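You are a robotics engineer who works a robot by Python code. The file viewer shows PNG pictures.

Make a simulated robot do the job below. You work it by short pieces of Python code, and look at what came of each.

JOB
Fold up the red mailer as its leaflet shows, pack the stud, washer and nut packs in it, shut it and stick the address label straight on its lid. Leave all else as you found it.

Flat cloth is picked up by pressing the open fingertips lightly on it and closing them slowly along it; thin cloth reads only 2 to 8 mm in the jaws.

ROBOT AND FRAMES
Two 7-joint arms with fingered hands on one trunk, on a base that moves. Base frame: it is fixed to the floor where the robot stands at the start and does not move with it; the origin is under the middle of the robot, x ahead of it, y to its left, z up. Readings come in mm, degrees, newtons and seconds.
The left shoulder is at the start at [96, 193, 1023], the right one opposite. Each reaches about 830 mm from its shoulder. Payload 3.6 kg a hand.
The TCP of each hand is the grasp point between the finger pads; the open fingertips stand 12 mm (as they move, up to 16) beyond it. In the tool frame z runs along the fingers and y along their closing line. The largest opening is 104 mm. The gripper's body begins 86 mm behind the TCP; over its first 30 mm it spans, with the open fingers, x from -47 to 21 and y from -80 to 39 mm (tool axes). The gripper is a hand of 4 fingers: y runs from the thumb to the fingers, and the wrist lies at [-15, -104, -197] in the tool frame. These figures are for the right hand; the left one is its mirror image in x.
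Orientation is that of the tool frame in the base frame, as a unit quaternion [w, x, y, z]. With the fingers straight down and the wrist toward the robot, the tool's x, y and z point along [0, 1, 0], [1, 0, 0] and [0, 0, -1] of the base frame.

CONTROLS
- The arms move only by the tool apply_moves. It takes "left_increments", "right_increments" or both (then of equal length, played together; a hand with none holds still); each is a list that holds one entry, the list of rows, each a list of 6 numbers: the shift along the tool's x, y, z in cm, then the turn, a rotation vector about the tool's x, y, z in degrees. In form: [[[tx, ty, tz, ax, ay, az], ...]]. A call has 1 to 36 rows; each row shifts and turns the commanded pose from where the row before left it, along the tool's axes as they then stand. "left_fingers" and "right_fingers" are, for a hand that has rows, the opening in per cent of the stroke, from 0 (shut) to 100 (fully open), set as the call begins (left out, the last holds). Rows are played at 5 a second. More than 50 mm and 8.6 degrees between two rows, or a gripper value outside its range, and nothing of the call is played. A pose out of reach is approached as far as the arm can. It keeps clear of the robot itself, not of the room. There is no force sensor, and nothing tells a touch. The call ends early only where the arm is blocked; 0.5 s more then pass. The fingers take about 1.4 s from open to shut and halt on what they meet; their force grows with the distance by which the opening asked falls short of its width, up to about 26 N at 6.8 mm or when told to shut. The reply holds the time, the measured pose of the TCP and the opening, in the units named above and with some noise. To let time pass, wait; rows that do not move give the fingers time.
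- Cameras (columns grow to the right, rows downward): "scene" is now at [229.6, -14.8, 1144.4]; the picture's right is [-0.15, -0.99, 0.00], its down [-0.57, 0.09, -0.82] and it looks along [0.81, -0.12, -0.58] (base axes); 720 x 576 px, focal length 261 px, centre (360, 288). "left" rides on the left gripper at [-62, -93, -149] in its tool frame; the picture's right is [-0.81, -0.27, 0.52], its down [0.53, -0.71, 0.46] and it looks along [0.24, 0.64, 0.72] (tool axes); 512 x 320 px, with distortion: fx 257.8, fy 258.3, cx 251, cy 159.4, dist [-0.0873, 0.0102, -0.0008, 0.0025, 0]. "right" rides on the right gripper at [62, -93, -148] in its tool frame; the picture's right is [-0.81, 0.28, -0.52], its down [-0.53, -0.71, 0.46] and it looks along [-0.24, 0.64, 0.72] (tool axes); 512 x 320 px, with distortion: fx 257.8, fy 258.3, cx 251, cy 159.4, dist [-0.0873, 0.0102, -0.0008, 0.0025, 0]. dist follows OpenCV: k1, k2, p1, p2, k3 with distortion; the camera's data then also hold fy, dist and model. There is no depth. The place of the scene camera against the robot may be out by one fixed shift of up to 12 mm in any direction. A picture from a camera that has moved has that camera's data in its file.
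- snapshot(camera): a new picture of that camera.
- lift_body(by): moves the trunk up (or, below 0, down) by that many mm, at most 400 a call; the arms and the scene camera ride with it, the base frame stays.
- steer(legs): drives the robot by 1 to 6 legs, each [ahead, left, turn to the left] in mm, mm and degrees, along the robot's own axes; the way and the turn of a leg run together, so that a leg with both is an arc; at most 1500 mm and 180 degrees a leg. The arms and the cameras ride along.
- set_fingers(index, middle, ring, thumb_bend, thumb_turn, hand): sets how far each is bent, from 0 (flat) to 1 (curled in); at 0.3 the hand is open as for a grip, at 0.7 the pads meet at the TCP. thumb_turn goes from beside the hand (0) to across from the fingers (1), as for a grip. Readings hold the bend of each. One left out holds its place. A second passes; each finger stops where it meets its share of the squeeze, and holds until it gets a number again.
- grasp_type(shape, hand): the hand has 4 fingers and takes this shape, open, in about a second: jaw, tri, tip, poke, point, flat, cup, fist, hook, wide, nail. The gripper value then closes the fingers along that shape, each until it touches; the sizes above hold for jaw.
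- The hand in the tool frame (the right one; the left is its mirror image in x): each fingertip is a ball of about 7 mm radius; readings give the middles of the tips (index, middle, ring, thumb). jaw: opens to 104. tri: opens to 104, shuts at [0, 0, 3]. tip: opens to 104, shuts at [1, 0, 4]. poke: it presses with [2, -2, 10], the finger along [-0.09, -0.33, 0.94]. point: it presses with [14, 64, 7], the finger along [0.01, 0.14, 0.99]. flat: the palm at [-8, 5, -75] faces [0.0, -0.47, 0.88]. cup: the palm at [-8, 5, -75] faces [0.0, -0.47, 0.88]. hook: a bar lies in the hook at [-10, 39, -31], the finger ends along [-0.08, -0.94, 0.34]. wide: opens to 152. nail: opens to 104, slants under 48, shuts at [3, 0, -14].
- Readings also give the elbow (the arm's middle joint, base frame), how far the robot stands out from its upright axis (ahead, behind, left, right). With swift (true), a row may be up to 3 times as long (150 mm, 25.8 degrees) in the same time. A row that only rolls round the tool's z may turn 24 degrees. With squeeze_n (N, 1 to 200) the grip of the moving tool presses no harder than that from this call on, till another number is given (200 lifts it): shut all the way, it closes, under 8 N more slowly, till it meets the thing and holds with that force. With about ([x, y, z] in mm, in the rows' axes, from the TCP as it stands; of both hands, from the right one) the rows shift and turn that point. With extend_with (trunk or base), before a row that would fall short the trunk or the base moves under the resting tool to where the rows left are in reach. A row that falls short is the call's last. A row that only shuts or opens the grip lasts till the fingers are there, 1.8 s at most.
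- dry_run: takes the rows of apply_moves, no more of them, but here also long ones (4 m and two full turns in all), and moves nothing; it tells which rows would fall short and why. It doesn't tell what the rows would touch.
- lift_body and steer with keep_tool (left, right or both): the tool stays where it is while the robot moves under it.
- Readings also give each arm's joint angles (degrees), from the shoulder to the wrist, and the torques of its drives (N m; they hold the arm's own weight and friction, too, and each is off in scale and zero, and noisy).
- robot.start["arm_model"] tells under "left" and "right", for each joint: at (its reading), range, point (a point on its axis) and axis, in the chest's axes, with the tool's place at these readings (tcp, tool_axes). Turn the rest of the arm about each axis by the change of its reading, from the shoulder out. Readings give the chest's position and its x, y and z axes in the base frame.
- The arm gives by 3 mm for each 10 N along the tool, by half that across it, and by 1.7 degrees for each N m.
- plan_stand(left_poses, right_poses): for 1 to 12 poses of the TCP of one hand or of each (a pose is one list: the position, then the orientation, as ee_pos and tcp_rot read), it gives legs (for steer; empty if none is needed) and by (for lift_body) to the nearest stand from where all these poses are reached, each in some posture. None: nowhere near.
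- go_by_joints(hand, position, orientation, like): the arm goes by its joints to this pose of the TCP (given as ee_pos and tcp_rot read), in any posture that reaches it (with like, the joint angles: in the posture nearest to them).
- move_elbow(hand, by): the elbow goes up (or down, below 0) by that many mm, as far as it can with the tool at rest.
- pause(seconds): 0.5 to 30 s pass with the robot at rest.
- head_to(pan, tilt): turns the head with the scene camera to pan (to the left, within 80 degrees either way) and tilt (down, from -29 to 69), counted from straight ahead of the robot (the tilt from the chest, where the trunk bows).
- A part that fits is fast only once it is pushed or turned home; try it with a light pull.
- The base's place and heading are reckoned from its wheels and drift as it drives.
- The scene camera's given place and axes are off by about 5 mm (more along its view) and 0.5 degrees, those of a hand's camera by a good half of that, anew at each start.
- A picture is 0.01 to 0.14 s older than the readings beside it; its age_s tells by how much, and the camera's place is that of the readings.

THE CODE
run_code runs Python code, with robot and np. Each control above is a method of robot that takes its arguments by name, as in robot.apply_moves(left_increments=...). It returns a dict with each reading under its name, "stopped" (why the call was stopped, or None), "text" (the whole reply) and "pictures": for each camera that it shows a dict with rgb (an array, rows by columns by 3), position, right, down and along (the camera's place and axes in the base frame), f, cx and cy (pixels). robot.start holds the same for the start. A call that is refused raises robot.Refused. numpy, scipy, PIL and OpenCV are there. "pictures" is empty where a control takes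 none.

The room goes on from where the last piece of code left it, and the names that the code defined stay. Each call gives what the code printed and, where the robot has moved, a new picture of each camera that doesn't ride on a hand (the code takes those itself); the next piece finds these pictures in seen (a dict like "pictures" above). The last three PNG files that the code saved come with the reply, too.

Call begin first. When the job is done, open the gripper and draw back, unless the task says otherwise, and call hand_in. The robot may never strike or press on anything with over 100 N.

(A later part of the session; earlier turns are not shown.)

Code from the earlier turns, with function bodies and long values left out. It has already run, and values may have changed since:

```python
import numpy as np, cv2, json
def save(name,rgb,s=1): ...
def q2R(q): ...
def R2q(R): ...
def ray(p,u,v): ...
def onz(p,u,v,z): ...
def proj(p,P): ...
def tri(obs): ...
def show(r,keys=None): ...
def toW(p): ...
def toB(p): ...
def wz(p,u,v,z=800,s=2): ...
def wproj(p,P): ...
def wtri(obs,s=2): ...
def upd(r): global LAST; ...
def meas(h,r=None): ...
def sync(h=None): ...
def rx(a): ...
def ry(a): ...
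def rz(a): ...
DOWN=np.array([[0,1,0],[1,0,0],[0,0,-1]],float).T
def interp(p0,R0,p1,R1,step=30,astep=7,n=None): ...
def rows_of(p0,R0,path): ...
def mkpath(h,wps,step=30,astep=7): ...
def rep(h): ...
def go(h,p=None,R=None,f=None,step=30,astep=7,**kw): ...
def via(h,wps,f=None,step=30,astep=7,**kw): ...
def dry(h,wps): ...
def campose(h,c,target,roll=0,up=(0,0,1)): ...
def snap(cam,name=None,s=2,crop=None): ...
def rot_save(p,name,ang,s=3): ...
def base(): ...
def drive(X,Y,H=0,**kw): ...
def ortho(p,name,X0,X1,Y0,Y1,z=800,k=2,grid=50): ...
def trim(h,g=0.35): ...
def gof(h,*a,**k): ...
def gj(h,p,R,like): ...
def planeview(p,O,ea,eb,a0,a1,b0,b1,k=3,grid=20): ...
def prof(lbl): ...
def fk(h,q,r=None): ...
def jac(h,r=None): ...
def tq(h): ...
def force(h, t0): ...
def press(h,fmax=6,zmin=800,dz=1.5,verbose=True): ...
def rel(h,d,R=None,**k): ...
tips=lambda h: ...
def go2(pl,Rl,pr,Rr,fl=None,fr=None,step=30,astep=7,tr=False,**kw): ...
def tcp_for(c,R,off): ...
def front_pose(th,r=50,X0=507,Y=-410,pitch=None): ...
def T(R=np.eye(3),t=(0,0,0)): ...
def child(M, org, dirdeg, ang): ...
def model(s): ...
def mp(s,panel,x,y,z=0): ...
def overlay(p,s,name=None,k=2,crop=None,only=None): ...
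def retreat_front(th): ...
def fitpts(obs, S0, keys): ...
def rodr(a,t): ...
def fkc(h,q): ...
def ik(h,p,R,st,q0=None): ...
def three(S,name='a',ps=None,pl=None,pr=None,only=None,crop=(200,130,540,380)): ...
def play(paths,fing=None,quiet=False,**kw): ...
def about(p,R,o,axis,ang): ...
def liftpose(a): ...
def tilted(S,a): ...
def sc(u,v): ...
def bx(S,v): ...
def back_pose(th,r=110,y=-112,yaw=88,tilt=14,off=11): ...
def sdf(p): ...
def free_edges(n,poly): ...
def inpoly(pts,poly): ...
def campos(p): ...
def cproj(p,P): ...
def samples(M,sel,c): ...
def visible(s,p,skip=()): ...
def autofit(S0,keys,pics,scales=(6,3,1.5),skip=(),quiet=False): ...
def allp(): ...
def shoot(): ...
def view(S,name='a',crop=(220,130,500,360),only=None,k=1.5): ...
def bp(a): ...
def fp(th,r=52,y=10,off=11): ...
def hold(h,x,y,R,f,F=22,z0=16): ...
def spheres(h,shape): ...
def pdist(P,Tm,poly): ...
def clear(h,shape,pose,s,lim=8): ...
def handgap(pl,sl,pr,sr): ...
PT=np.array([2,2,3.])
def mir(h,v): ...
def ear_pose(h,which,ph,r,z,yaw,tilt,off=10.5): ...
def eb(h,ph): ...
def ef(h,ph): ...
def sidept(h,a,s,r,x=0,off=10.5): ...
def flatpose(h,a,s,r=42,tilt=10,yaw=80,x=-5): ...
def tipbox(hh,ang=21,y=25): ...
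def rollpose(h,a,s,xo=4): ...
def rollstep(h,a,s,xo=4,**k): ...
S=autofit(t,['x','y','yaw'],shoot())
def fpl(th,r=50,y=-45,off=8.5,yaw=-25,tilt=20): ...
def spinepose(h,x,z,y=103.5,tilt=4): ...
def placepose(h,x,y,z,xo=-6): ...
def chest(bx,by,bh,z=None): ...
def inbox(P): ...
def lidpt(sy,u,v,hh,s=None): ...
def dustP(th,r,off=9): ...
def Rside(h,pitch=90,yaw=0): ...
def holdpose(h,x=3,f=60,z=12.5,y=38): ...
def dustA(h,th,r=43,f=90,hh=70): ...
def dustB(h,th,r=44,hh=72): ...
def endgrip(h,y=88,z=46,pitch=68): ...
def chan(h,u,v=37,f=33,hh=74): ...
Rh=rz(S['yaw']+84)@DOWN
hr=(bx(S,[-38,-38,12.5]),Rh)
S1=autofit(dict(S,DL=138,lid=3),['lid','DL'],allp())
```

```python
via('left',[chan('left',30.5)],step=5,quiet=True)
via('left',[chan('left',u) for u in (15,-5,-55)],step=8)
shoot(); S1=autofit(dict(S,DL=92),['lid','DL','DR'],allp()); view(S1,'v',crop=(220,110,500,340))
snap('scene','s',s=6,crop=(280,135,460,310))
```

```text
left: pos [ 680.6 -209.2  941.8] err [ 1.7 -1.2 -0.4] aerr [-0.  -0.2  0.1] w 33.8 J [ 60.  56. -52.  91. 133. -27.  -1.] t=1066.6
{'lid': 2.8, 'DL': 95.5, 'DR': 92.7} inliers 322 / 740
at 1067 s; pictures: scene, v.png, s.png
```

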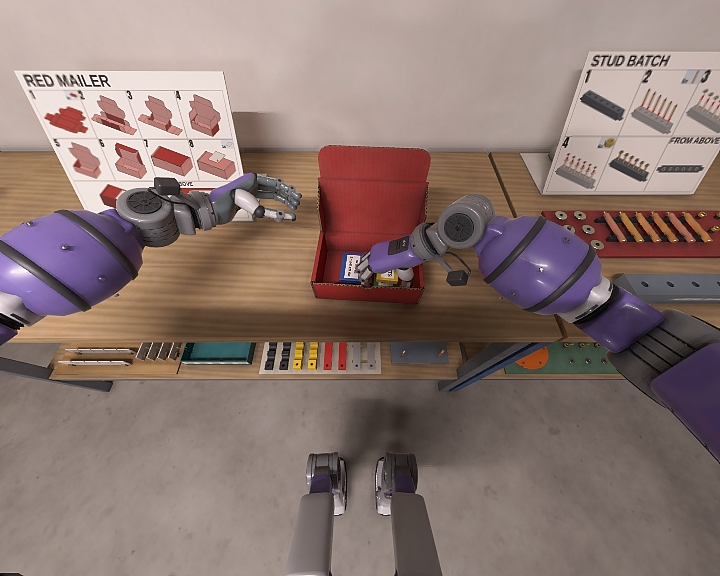

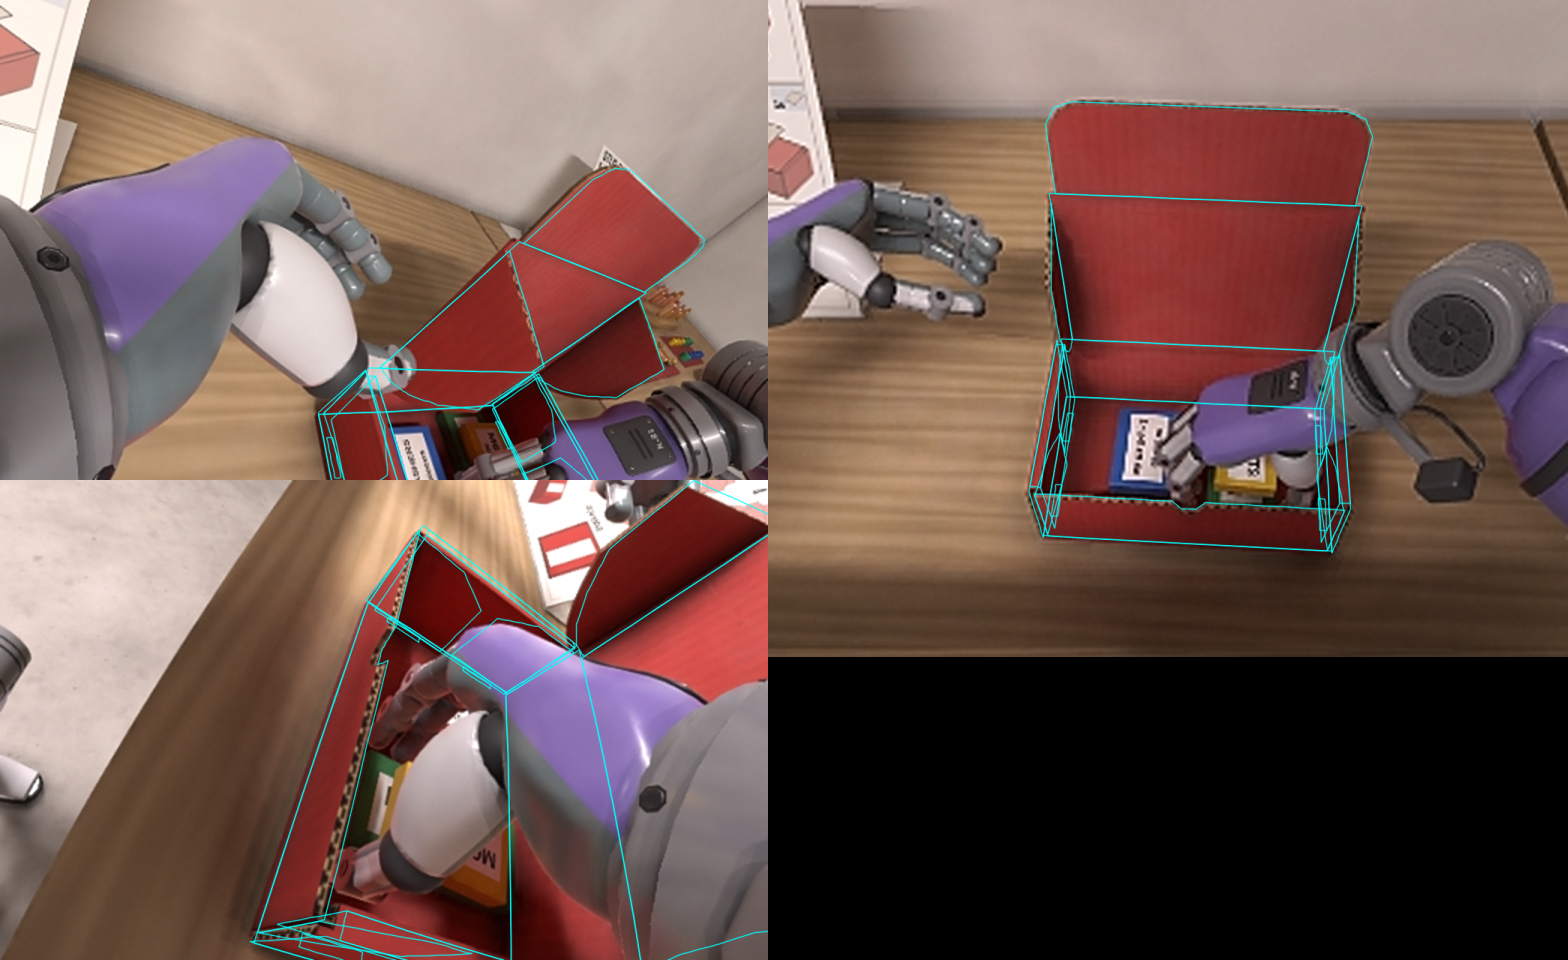

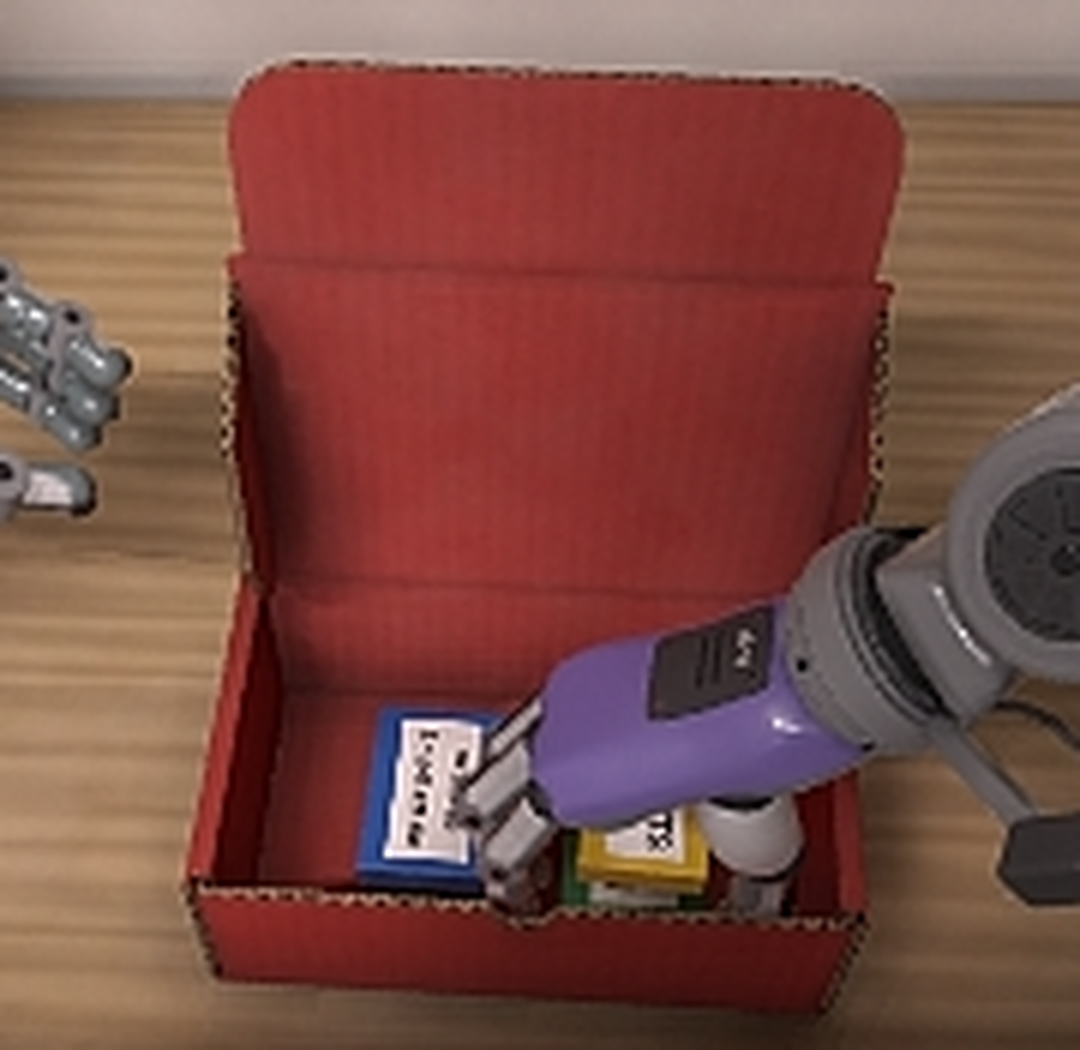

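```python
S.update(lid=3,DL=94,DR=92.5,T=0)
def tuckA(th,lid,r=46,y=35,tilt=30):
    s=dict(S,T=th,lid=lid); R=rz(S['yaw']-88)@ry(-tilt)@DOWN
    c=mp(s,'T',r,y,-9.0)
    return (tcp_for(c,R,np.array([-6,3,4.])),R),s
for th,lid in ((-15,3),(0,3),(15,8),(30,11),(60,11),(90,11),(112,9)):
    po,s=tuckA(th,lid)
    print(th,po[0],clear('left',0,po,s,8),clear('right',57,hr,s,8),handgap(po,0,hr,57),ik('left',*po,base()))
```

```text
-15 [ 710.7 -324.9 1041.5] {'T': 'i2:-6'} {'floor': 'm3:1', 'FR': 't2:6', 'R1': 't1:7', 'R2': 't2:2', 'table': 'm3:4'} ('i3', 'wrist', 157) (array([ 92.,  28., -55.,  64., 122., -71., -68.]), 0.0)
0 [ 699.2 -324.  1045.4] {'T': 'i2:-3'} {'floor': 'm3:1', 'FR': 't2:6', 'R1': 't1:7', 'R2': 't2:2', 'table': 'm3:4'} ('i3', 'wrist', 152) (array([ 91.,  30., -55.,  69., 122., -70., -66.]), 0.0)
15 [ 671.7 -321.8 1045.2] {'T': 'i3:-2'} {'floor': 'm3:1', 'FR': 't2:6', 'DR': 'wrist:2', 'R1': 't1:7', 'R2': 't2:2', 'table': 'm3:4'} ('i3', 'wrist', 138) (array([ 88.,  34., -54.,  79., 121., -67., -62.]), 0.0)
30 [ 651.1 -320.2 1039.9] {'T': 'i3:-2'} {'floor': 'm3:1', 'FR': 't2:6', 'DR': 'wrist:-3', 'R1': 't1:7', 'R2': 't2:2', 'table': 'm3:4'} ('i3', 'wrist', 127) (array([ 86.,  37., -54.,  85., 121., -64., -60.]), 0.0)
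60 [ 633.1 -318.8 1023.7] {'T': 't3:-3'} {'floor': 'm3:1', 'FR': 't2:6', 'DR': 'wrist:-3', 'R1': 't1:7', 'R2': 't2:2', 'table': 'm3:4'} ('i3', 'palm', 114) (array([ 83.,  40., -55.,  90., 121., -61., -60.]), 0.0)
90 [ 625.6 -318.2 1000.6] {'lid': 'r3:7', 'T': 't3:-6'} {'floor': 'm3:1', 'FR': 't2:6', 'T': 'wrist:5', 'DR': 'wrist:-3', 'R1': 't1:7', 'R2': 't2:2', 'table': 'm3:4'} ('i3', 'palm', 94) (array([ 80.,  41., -56.,  91., 121., -60., -62.]), 0.0)
112 [ 632.  -318.7  985. ] {'lid': 'r3:4', 'T': 'm3:-8'} {'floor': 'm3:1', 'FR': 't2:6', 'DR': 'wrist:0', 'R1': 't1:7', 'R2': 't2:2', 'table': 'm3:4'} ('i3', 'palm', 83) (array([ 80.,  40., -57.,  88., 121., -60., -65.]), 0.0)
at 1067 s; pictures: none, as the robot has not moved
```

```python
def tuckA(th,lid,r=46,y=35,tilt=25):
    s=dict(S,T=th,lid=lid); R=rz(S['yaw'])@ry(-np.interp(th,[0,112],[0,15]))@rz(-88)@ry(-tilt)@DOWN
    c=mp(s,'T',r,y,-9.0)
    return (tcp_for(c,R,mir('left',PT)),R),s
for th,lid in ((-15,3),(0,3),(15,8),(30,11),(60,11),(90,11),(112,9)):
    po,s=tuckA(th,lid)
    C,Rr,N=spheres('left','poke'); Pw=C@po[1].T+po[0]; Tm,poly=model(s)['T']; d=pdist(Pw,Tm,poly)-Rr
    dd={}
    for n,x in zip(N,d): dd[n]=min(dd.get(n,99),round(float(x)))
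    print(th,po[0],{k:v for k,v in dd.items() if v<12},handgap(po,'poke',hr,57),ik('left',*po,base()))
```

```text
-15 [ 706.7 -326.2 1041.4] {'i2': -7, 'i3': -7, 't2': -8, 't3': -8} ('i3', 'wrist', 158) (array([ 93.,  27., -55.,  66., 116., -73., -63.]), 0.0)
0 [ 695.1 -325.3 1045.3] {'i2': -4, 'i3': -4, 't2': -7, 't3': -7} ('i3', 'wrist', 153) (array([ 92.,  29., -55.,  71., 116., -72., -61.]), 0.0)
15 [ 667.6 -323.1 1045.2] {'i2': 1, 'i3': -1, 't2': -3, 't3': -3} ('i3', 'wrist', 139) (array([ 89.,  34., -54.,  82., 115., -68., -57.]), 0.0)
30 [ 646.9 -321.5 1039.9] {'i2': 4, 'i3': -1, 't2': 1, 't3': 1} ('i3', 'wrist', 129) (array([ 86.,  38., -54.,  90., 114., -64., -56.]), 0.0)
60 [ 628.8 -320.1 1023.9] {'i2': 9, 'i3': -1, 't2': 6, 't3': 6} ('i3', 'palm', 115) (array([ 83.,  42., -54.,  98., 112., -59., -58.]), 0.0)
90 [ 621.1 -319.5 1000.9] {'i3': -1, 't2': 10, 't3': 10} ('i3', 'palm', 95) (array([ 79.,  44., -56., 101., 110., -54., -62.]), 0.0)
112 [ 627.4 -320.   985.4] {'i3': -2, 't2': 11, 't3': 11} ('i3', 'palm', 84) (array([ 78.,  44., -57., 101., 109., -51., -66.]), 0.0)
at 1067 s; pictures: none, as the robot has not moved
```

```python
def tuckA(th,lid,r=46,y=35,tilt=25):
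    s=dict(S,T=th,lid=lid); R=rz(S['yaw'])@ry(np.interp(th,[-20,60,112],[14,0,-10]))@rz(-88)@ry(-tilt)@DOWN
    c=mp(s,'T',r,y,-9.0)
    return (tcp_for(c,R,mir('left',PT)),R),s
T0=tuckA(-20,3)[0]
w1=(np.array([670,-170,990.]),rz(S['yaw'])@rx(-45)@rz(-45)@DOWN); w2=(T0[0]+[0,130,0],T0[1])
print(dry('left',[w1,w2,T0]+[tuckA(t,l)[0] for t,l in ((0,3),(30,11),(90,11),(112,9))]))
print([clear('left',33,q,S,10) for q in mkpath('left',[w1,w2],30,7)], clear('left','poke',T0,S,15))
via('left',[w1,w2]); trim('left')
upd(robot.grasp_type(shape='poke',hand='left')); print(LAST['left_fingertips'])
gof('left',*T0)
shoot(); view(S,'v',crop=(220,90,500,320))
```

```text
every row is in reach
left fingertips at the last pose, as now bent (base frame): [[709.0, 2.0, 990.0], [724.0, 10.0, 993.0], [737.0, 17.0, 1000.0], [697.0, 46.0, 971.0]]
[{}, {}, {}, {}, {}, {}, {}, {}, {}, {}, {}, {}, {}, {}] {'T': 't2:12'}
left: pos [ 710.5 -196.  1037.6] err [-0.2  0.5 -1.3] aerr [0.1 0.1 0. ] w 33.9 J [ 97.  28. -50.  40. 118. -98. -69.] t=1070.0
[[-2.1, 3.1, 4.5], [9.4, -2.8, -44.8], [25.3, -7.7, -52.1], [-10.6, 0.6, -38.8]]
left: pos [ 713.5 -329.6 1038.2] err [ 2.9 -3.  -0.7] aerr [0.2 0.1 0.2] w 0.0 J [ 96.  18. -52.  48. 116. -84. -59.] t=1073.0
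at 1073 s; pictures: scene, v.png
```

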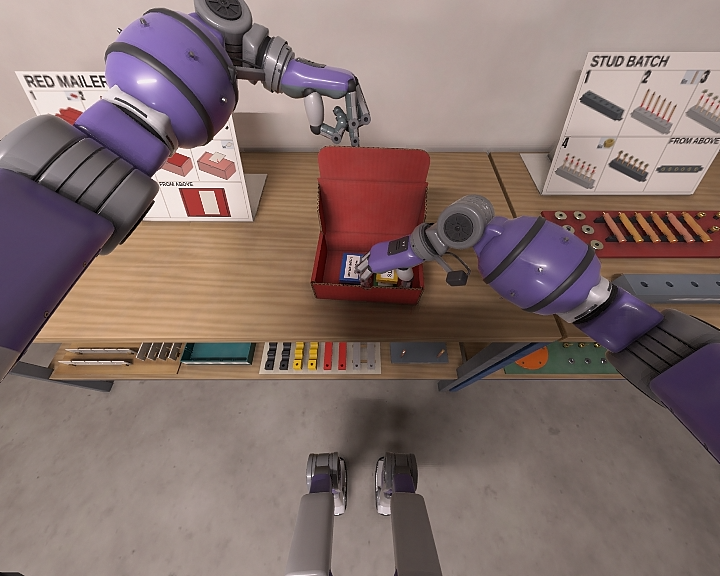

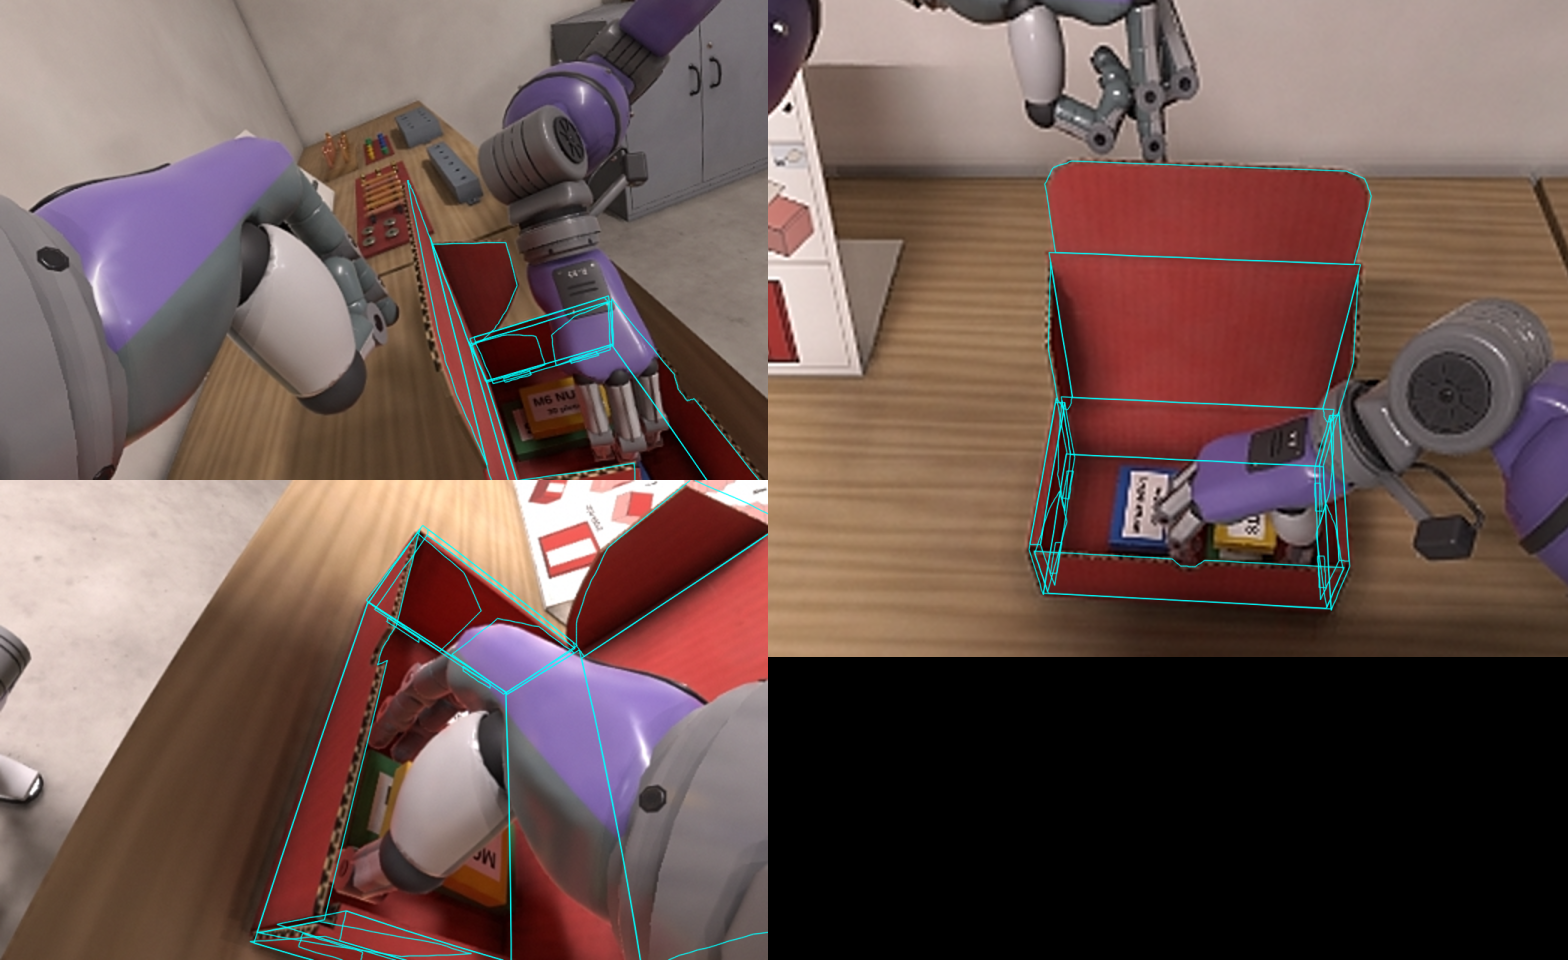

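```python
via('left',[tuckA(t,l)[0] for t,l in ((-8,3),(0,3),(0,7),(3,11),(15,11),(25,11),(35,11))],step=6,astep=3)
shoot(); S1=autofit(dict(S,T=32,lid=11.5),['lid','T','DR'],allp()); view(S1,'v',crop=(220,90,500,320))
```

```text
left: pos [ 644.6 -321.  1040.1] err [1.  0.3 2.4] aerr [-0.1  0.1  0.2] w 0.0 J [ 86.  34. -51.  85. 114. -71. -51.] t=1076.6
{'lid': 12.7, 'T': 26.5, 'DR': 94.5} inliers 351 / 759
at 1077 s; pictures: scene, v.png
```

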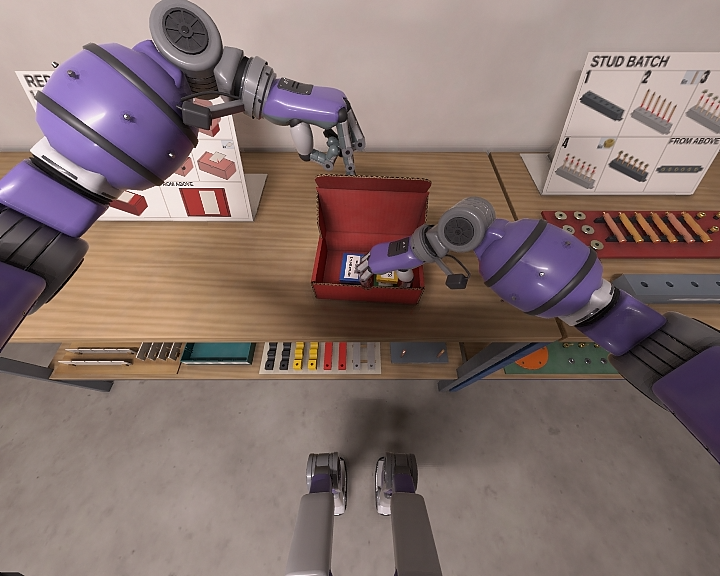

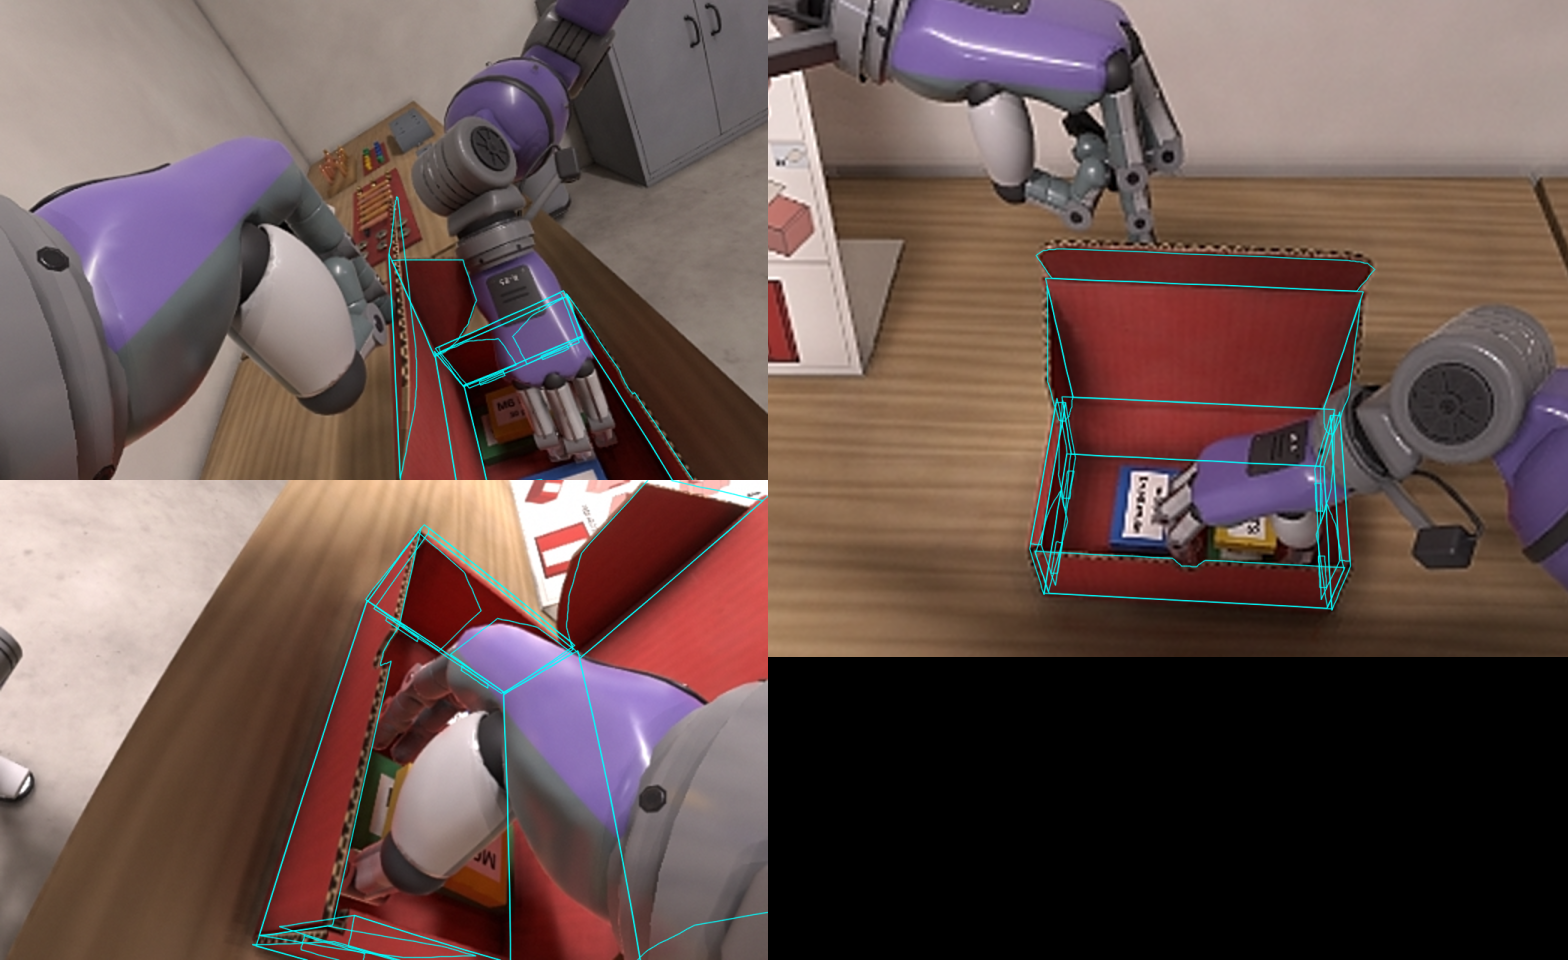

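```python
via('left',[tuckA(t,13)[0] for t in (35,45,55,65,75)],step=6,astep=3)
shoot(); S1=autofit(dict(S,T=70,lid=13.5),['lid','T','DR'],allp()); view(S1,'v',crop=(220,90,500,320))
```

```text
left: pos [ 619.4 -318.9 1013.6] err [0.6 0.4 3.2] aerr [-0.3 -0.   0.1] w 0.0 J [ 79.  40. -51.  97. 110. -63. -54.] t=1079.1
{'lid': 12.9, 'T': 70.3, 'DR': 106.4} inliers 312 / 754
at 1079 s; pictures: scene, v.png
```

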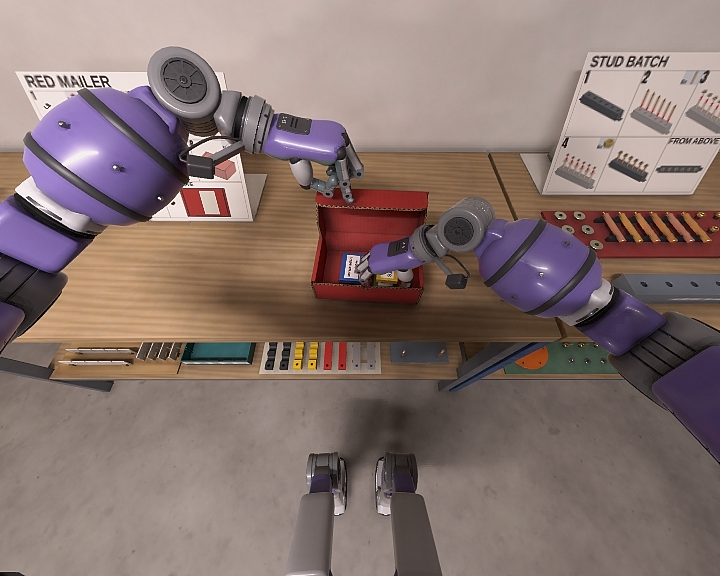

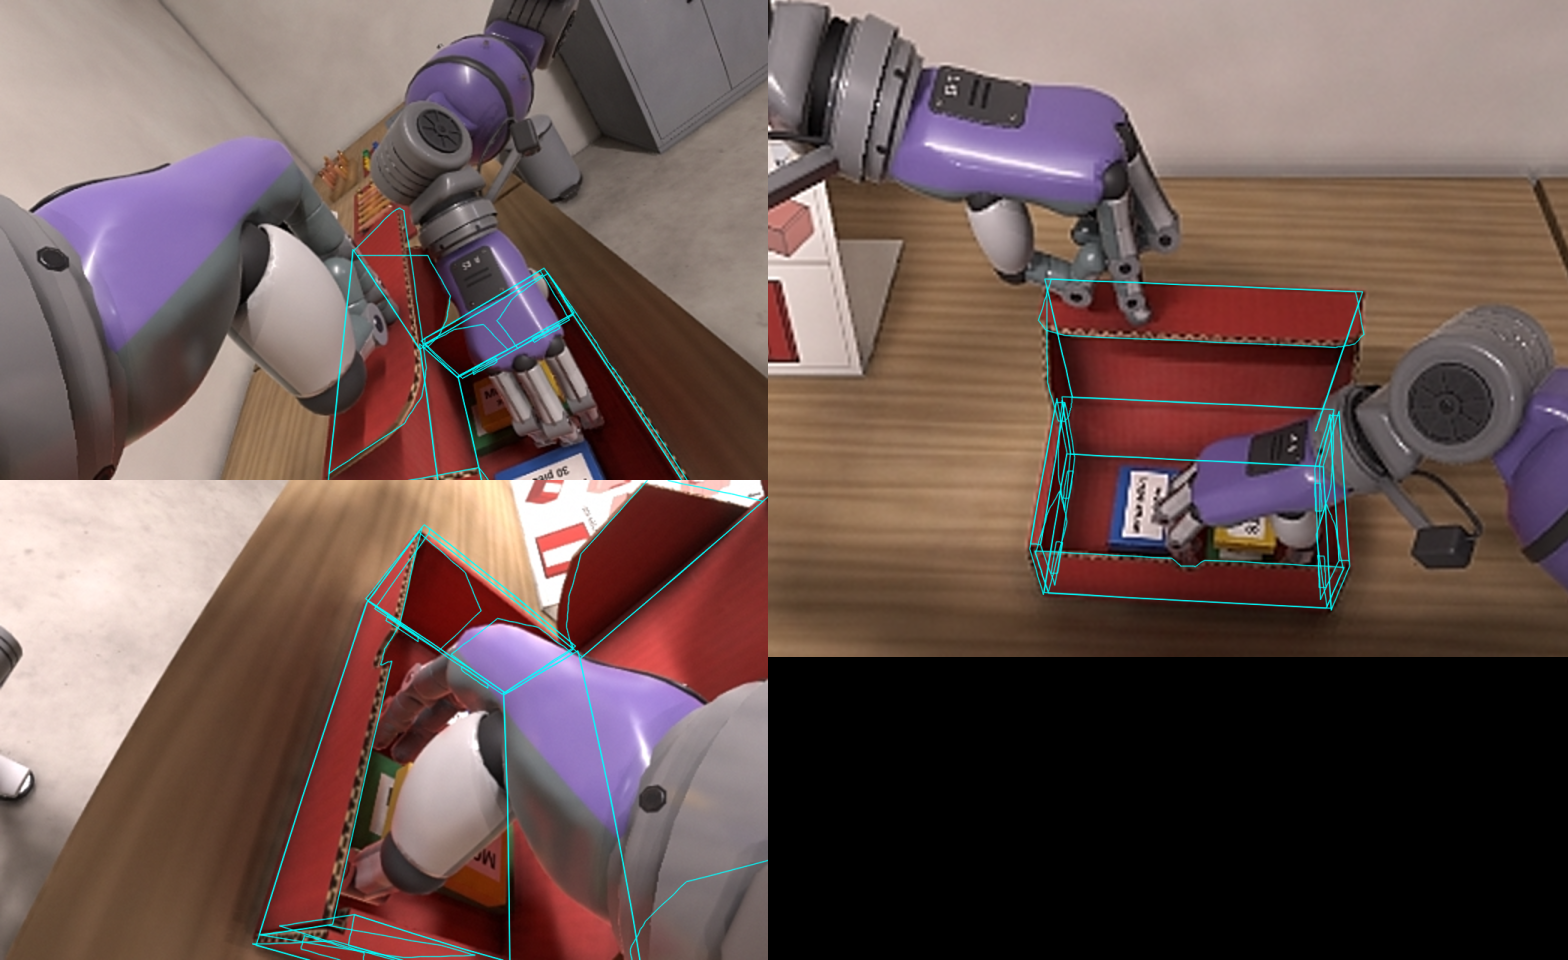

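```python
via('left',[tuckA(t,l)[0] for t,l in ((85,12.5),(95,11),(105,10),(112,9.5))],step=6,astep=3)
shoot(); S1=autofit(dict(S,T=107,lid=10),['lid','T'],allp()); view(S1,'v',crop=(220,90,500,320))
```

```text
left: pos [ 625.1 -319.9  986.5] err [-1.6  0.   1.8] aerr [-0.4  0.  -0. ] w 0.0 J [ 74.  40. -50.  98. 107. -58. -62.] t=1080.9
{'lid': 10.7, 'T': 107.6} inliers 280 / 784
at 1081 s; pictures: scene, v.png
```

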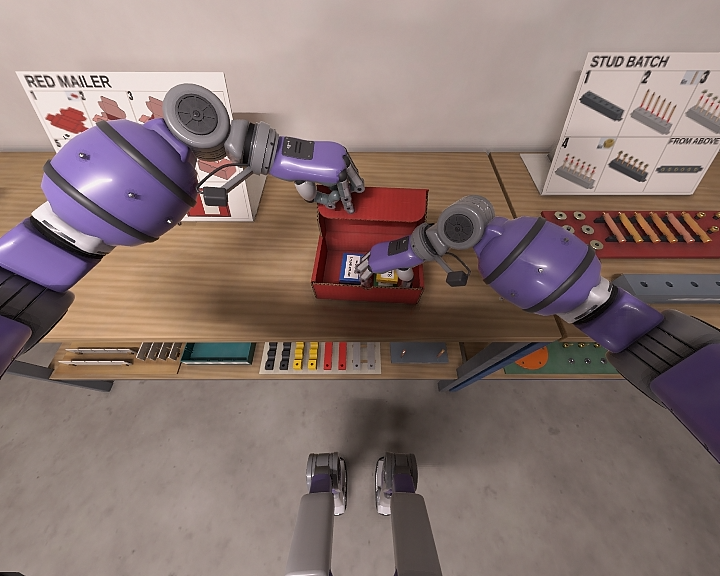

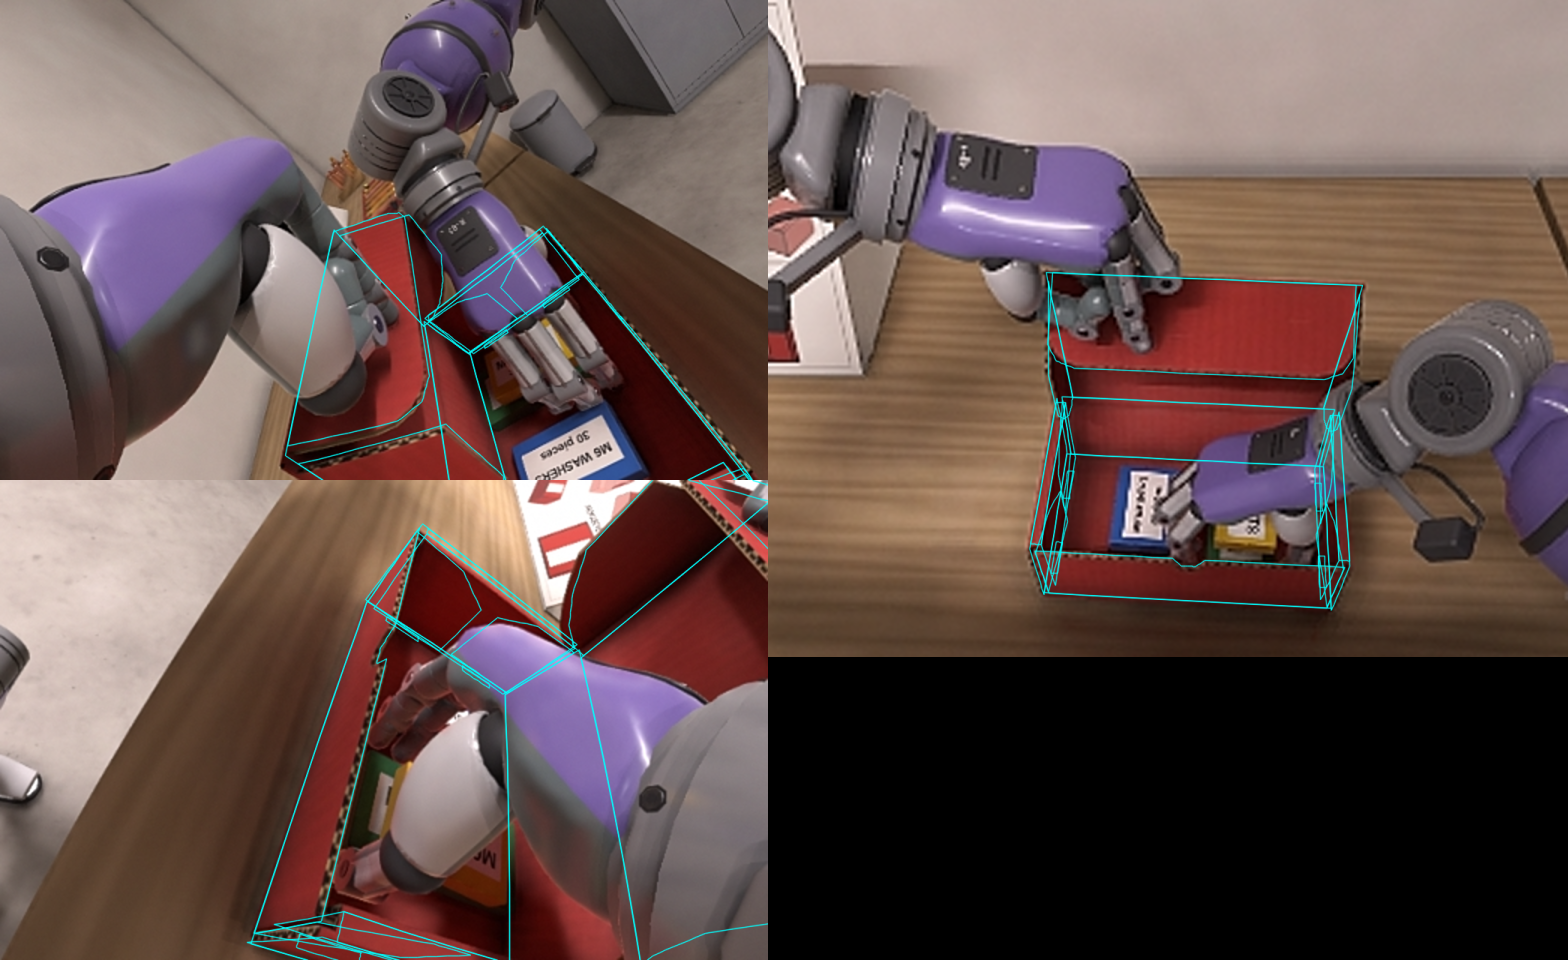

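```python
via('left',[tuckA(t,l)[0] for t,l in ((100,9),(85,8),(70,7),(55,7),(40,7))],step=8,astep=3,quiet=True)
rel('left',[0,0,20])
shoot(); S1=autofit(dict(S,T=72,lid=8),['lid','T'],allp()); S.update(lid=S1['lid'],T=S1['T'])
wps=[(bx(S,[-38,-36.5,20]),Rh),(bx(S,[-44,-36.5,45]),Rh),(bx(S,[-48,-36.5,88]),Rh),(bx(S,[-100,-60,100]),rz(S['yaw']+70)@DOWN)]
print([clear('right',57,q,S,8) for q in wps])
via('right',wps[:1],step=5,quiet=True); via('right',wps[1:],step=15); trim('right')
shoot(); S1=autofit(S,['x','y','yaw','lid','T'],allp()); view(S1,'v',crop=(220,110,500,340))
```

```text
left: pos [ 652.4 -322.2 1060.6] err [ 0.5 -0.3  2.4] aerr [-0.2 -0.  -0.2] w 0.0 J [ 89.  34. -51.  84. 115. -72. -51.] t=1084.0
{'lid': 5.5, 'T': 75.6} inliers 325 / 699
[{'FR': 't2:8', 'DR': 'wrist:6', 'R2': 't2:3'}, {'R1': 't2:7', 'R2': 't2:4'}, {}, {}]
right: pos [ 507.8 -409.7  901.4] err [ 0.7 -0.7 -1.1] aerr [-0.1 -0.2  0. ] w 59.4 J [ 56.  47. -46. 130.  60. -71.  -3.] t=1088.2
{'x': 611.8, 'y': -355.8, 'yaw': -4.7, 'lid': 5.2, 'T': 76.0} inliers 373 / 806
at 1088 s; pictures: scene, v.png
```

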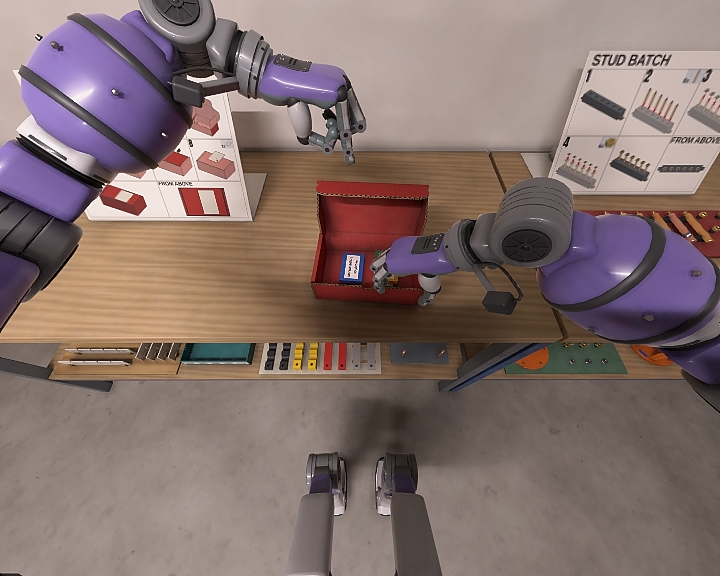

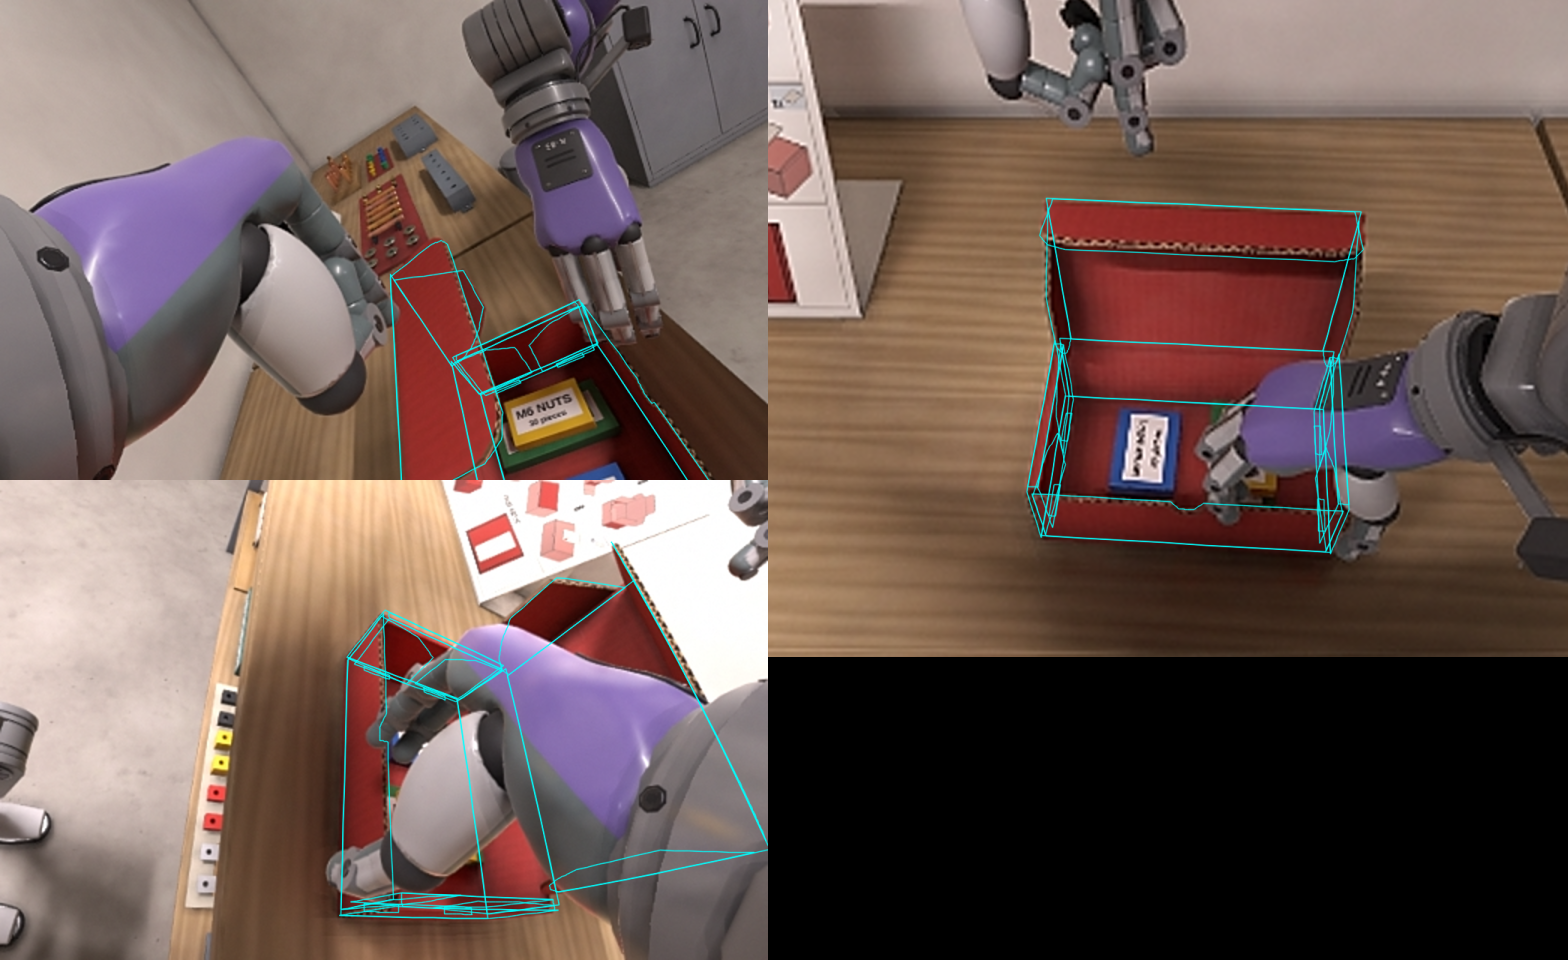

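```python
S.update(x=611.7,y=-356.3,yaw=-4.6,lid=5.3,T=75)
go('right',np.array([520,-540,920.]),rz(72)@DOWN)
def lidA(lid,hh=112,y=15,tilt=20):
    s=dict(S,lid=lid); R=rz(S['yaw'])@ry(np.interp(lid,[0,50],[22,0]))@rz(-88)@ry(-tilt)@DOWN
    return (tcp_for(mp(s,'lid',hh,y,-9.0),R,mir('left',PT)),R),s
for l in (-5,5,20,35,48):
    po,s=lidA(l); print(l,po[0],clear('left','poke',po,s if l>5 else S,6),ik('left',*po,base()))
L0=lidA(-5)[0]
wps=[(L0[0]+[5,0,60],L0[1]),L0]
print([clear('left','poke',q,S,8) for q in mkpath('left',wps,20,7)], dry('left',wps))
```

```text
right: pos [ 519.2 -539.5  920.5] err [-0.8  0.5  0.5] aerr [ 0.2 -0.2 -0.1] w 59.4 J [ 51.  69. -35. 122.  90. -63. -35.] t=1089.6
-5 [ 709.8 -346.2  979.3] {} (array([100.,   6., -58.,  23., 115., -91., -67.]), 0.0)
5 [ 690.4 -344.6  982. ] {'lid': 'i3:-1', 'T': 't2:3'} (array([ 94.,  16., -58.,  46., 115., -84., -58.]), 0.0)
20 [ 661.1 -342.2  979.8] {'lid': 'i3:-1', 'T': 't2:5'} (array([ 88.,  25., -57.,  69., 113., -75., -53.]), 0.0)
35 [ 633.4 -340.   970.1] {'lid': 'i3:-2'} (array([ 83.,  32., -57.,  84., 109., -68., -52.]), 0.0)
48 [ 612.2 -338.3  956.1] {'lid': 'i3:-1'} (array([ 79.,  37., -58.,  94., 106., -61., -52.]), 0.0)
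[{}, {}, {}, {}, {}, {}, {}, {}] every row is in reach
left fingertips at the last pose, as now bent (base frame): [[785.0, 42.0, 977.0], [801.0, 72.0, 1015.0], [814.0, 84.0, 1015.0], [788.0, 62.0, 1016.0]]
at 1090 s; pictures: scene
```

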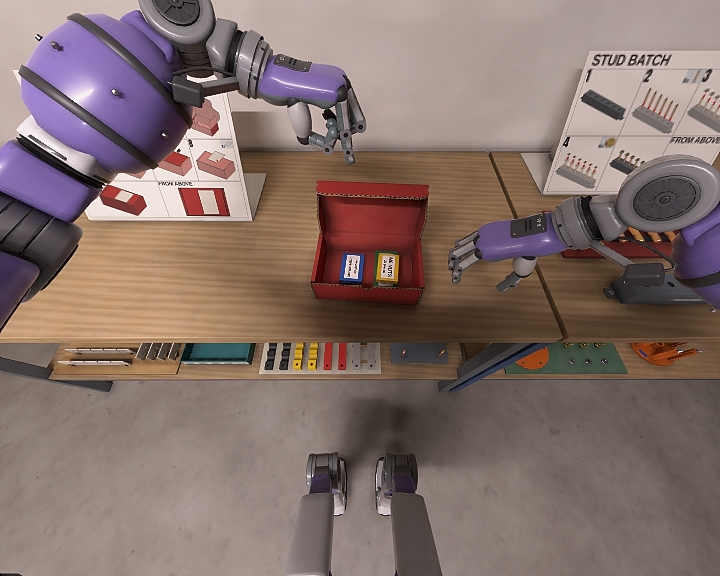

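```python
L0=lidA(-3)[0]
via('left',[(L0[0]+[5,0,60],L0[1]),L0],step=20); trim('left')
via('left',[lidA(l)[0] for l in (3,8,14,20,26,32)],step=6,astep=3)
shoot(); S1=autofit(dict(S,lid=32),['x','y','yaw','lid','T'],allp()); view(S1,'v',crop=(220,110,500,340))
```

```text
left: pos [ 706.5 -344.6  980.6] err [0.5 1.3 0.5] aerr [ 0.1  0.1 -0. ] w 0.0 J [ 98.   9. -56.  30. 114. -90. -64.] t=1092.3
left: pos [ 639.3 -340.1  972.4] err [ 0.6  0.3 -0.2] aerr [-0.   0.3 -0.3] w 0.0 J [ 84.  31. -58.  81. 111. -69. -52.] t=1095.2
{'x': 603.0, 'y': -357.2, 'yaw': -2.4, 'lid': 26.8, 'T': 68.8} inliers 327 / 681
at 1095 s; pictures: scene, v.png
```

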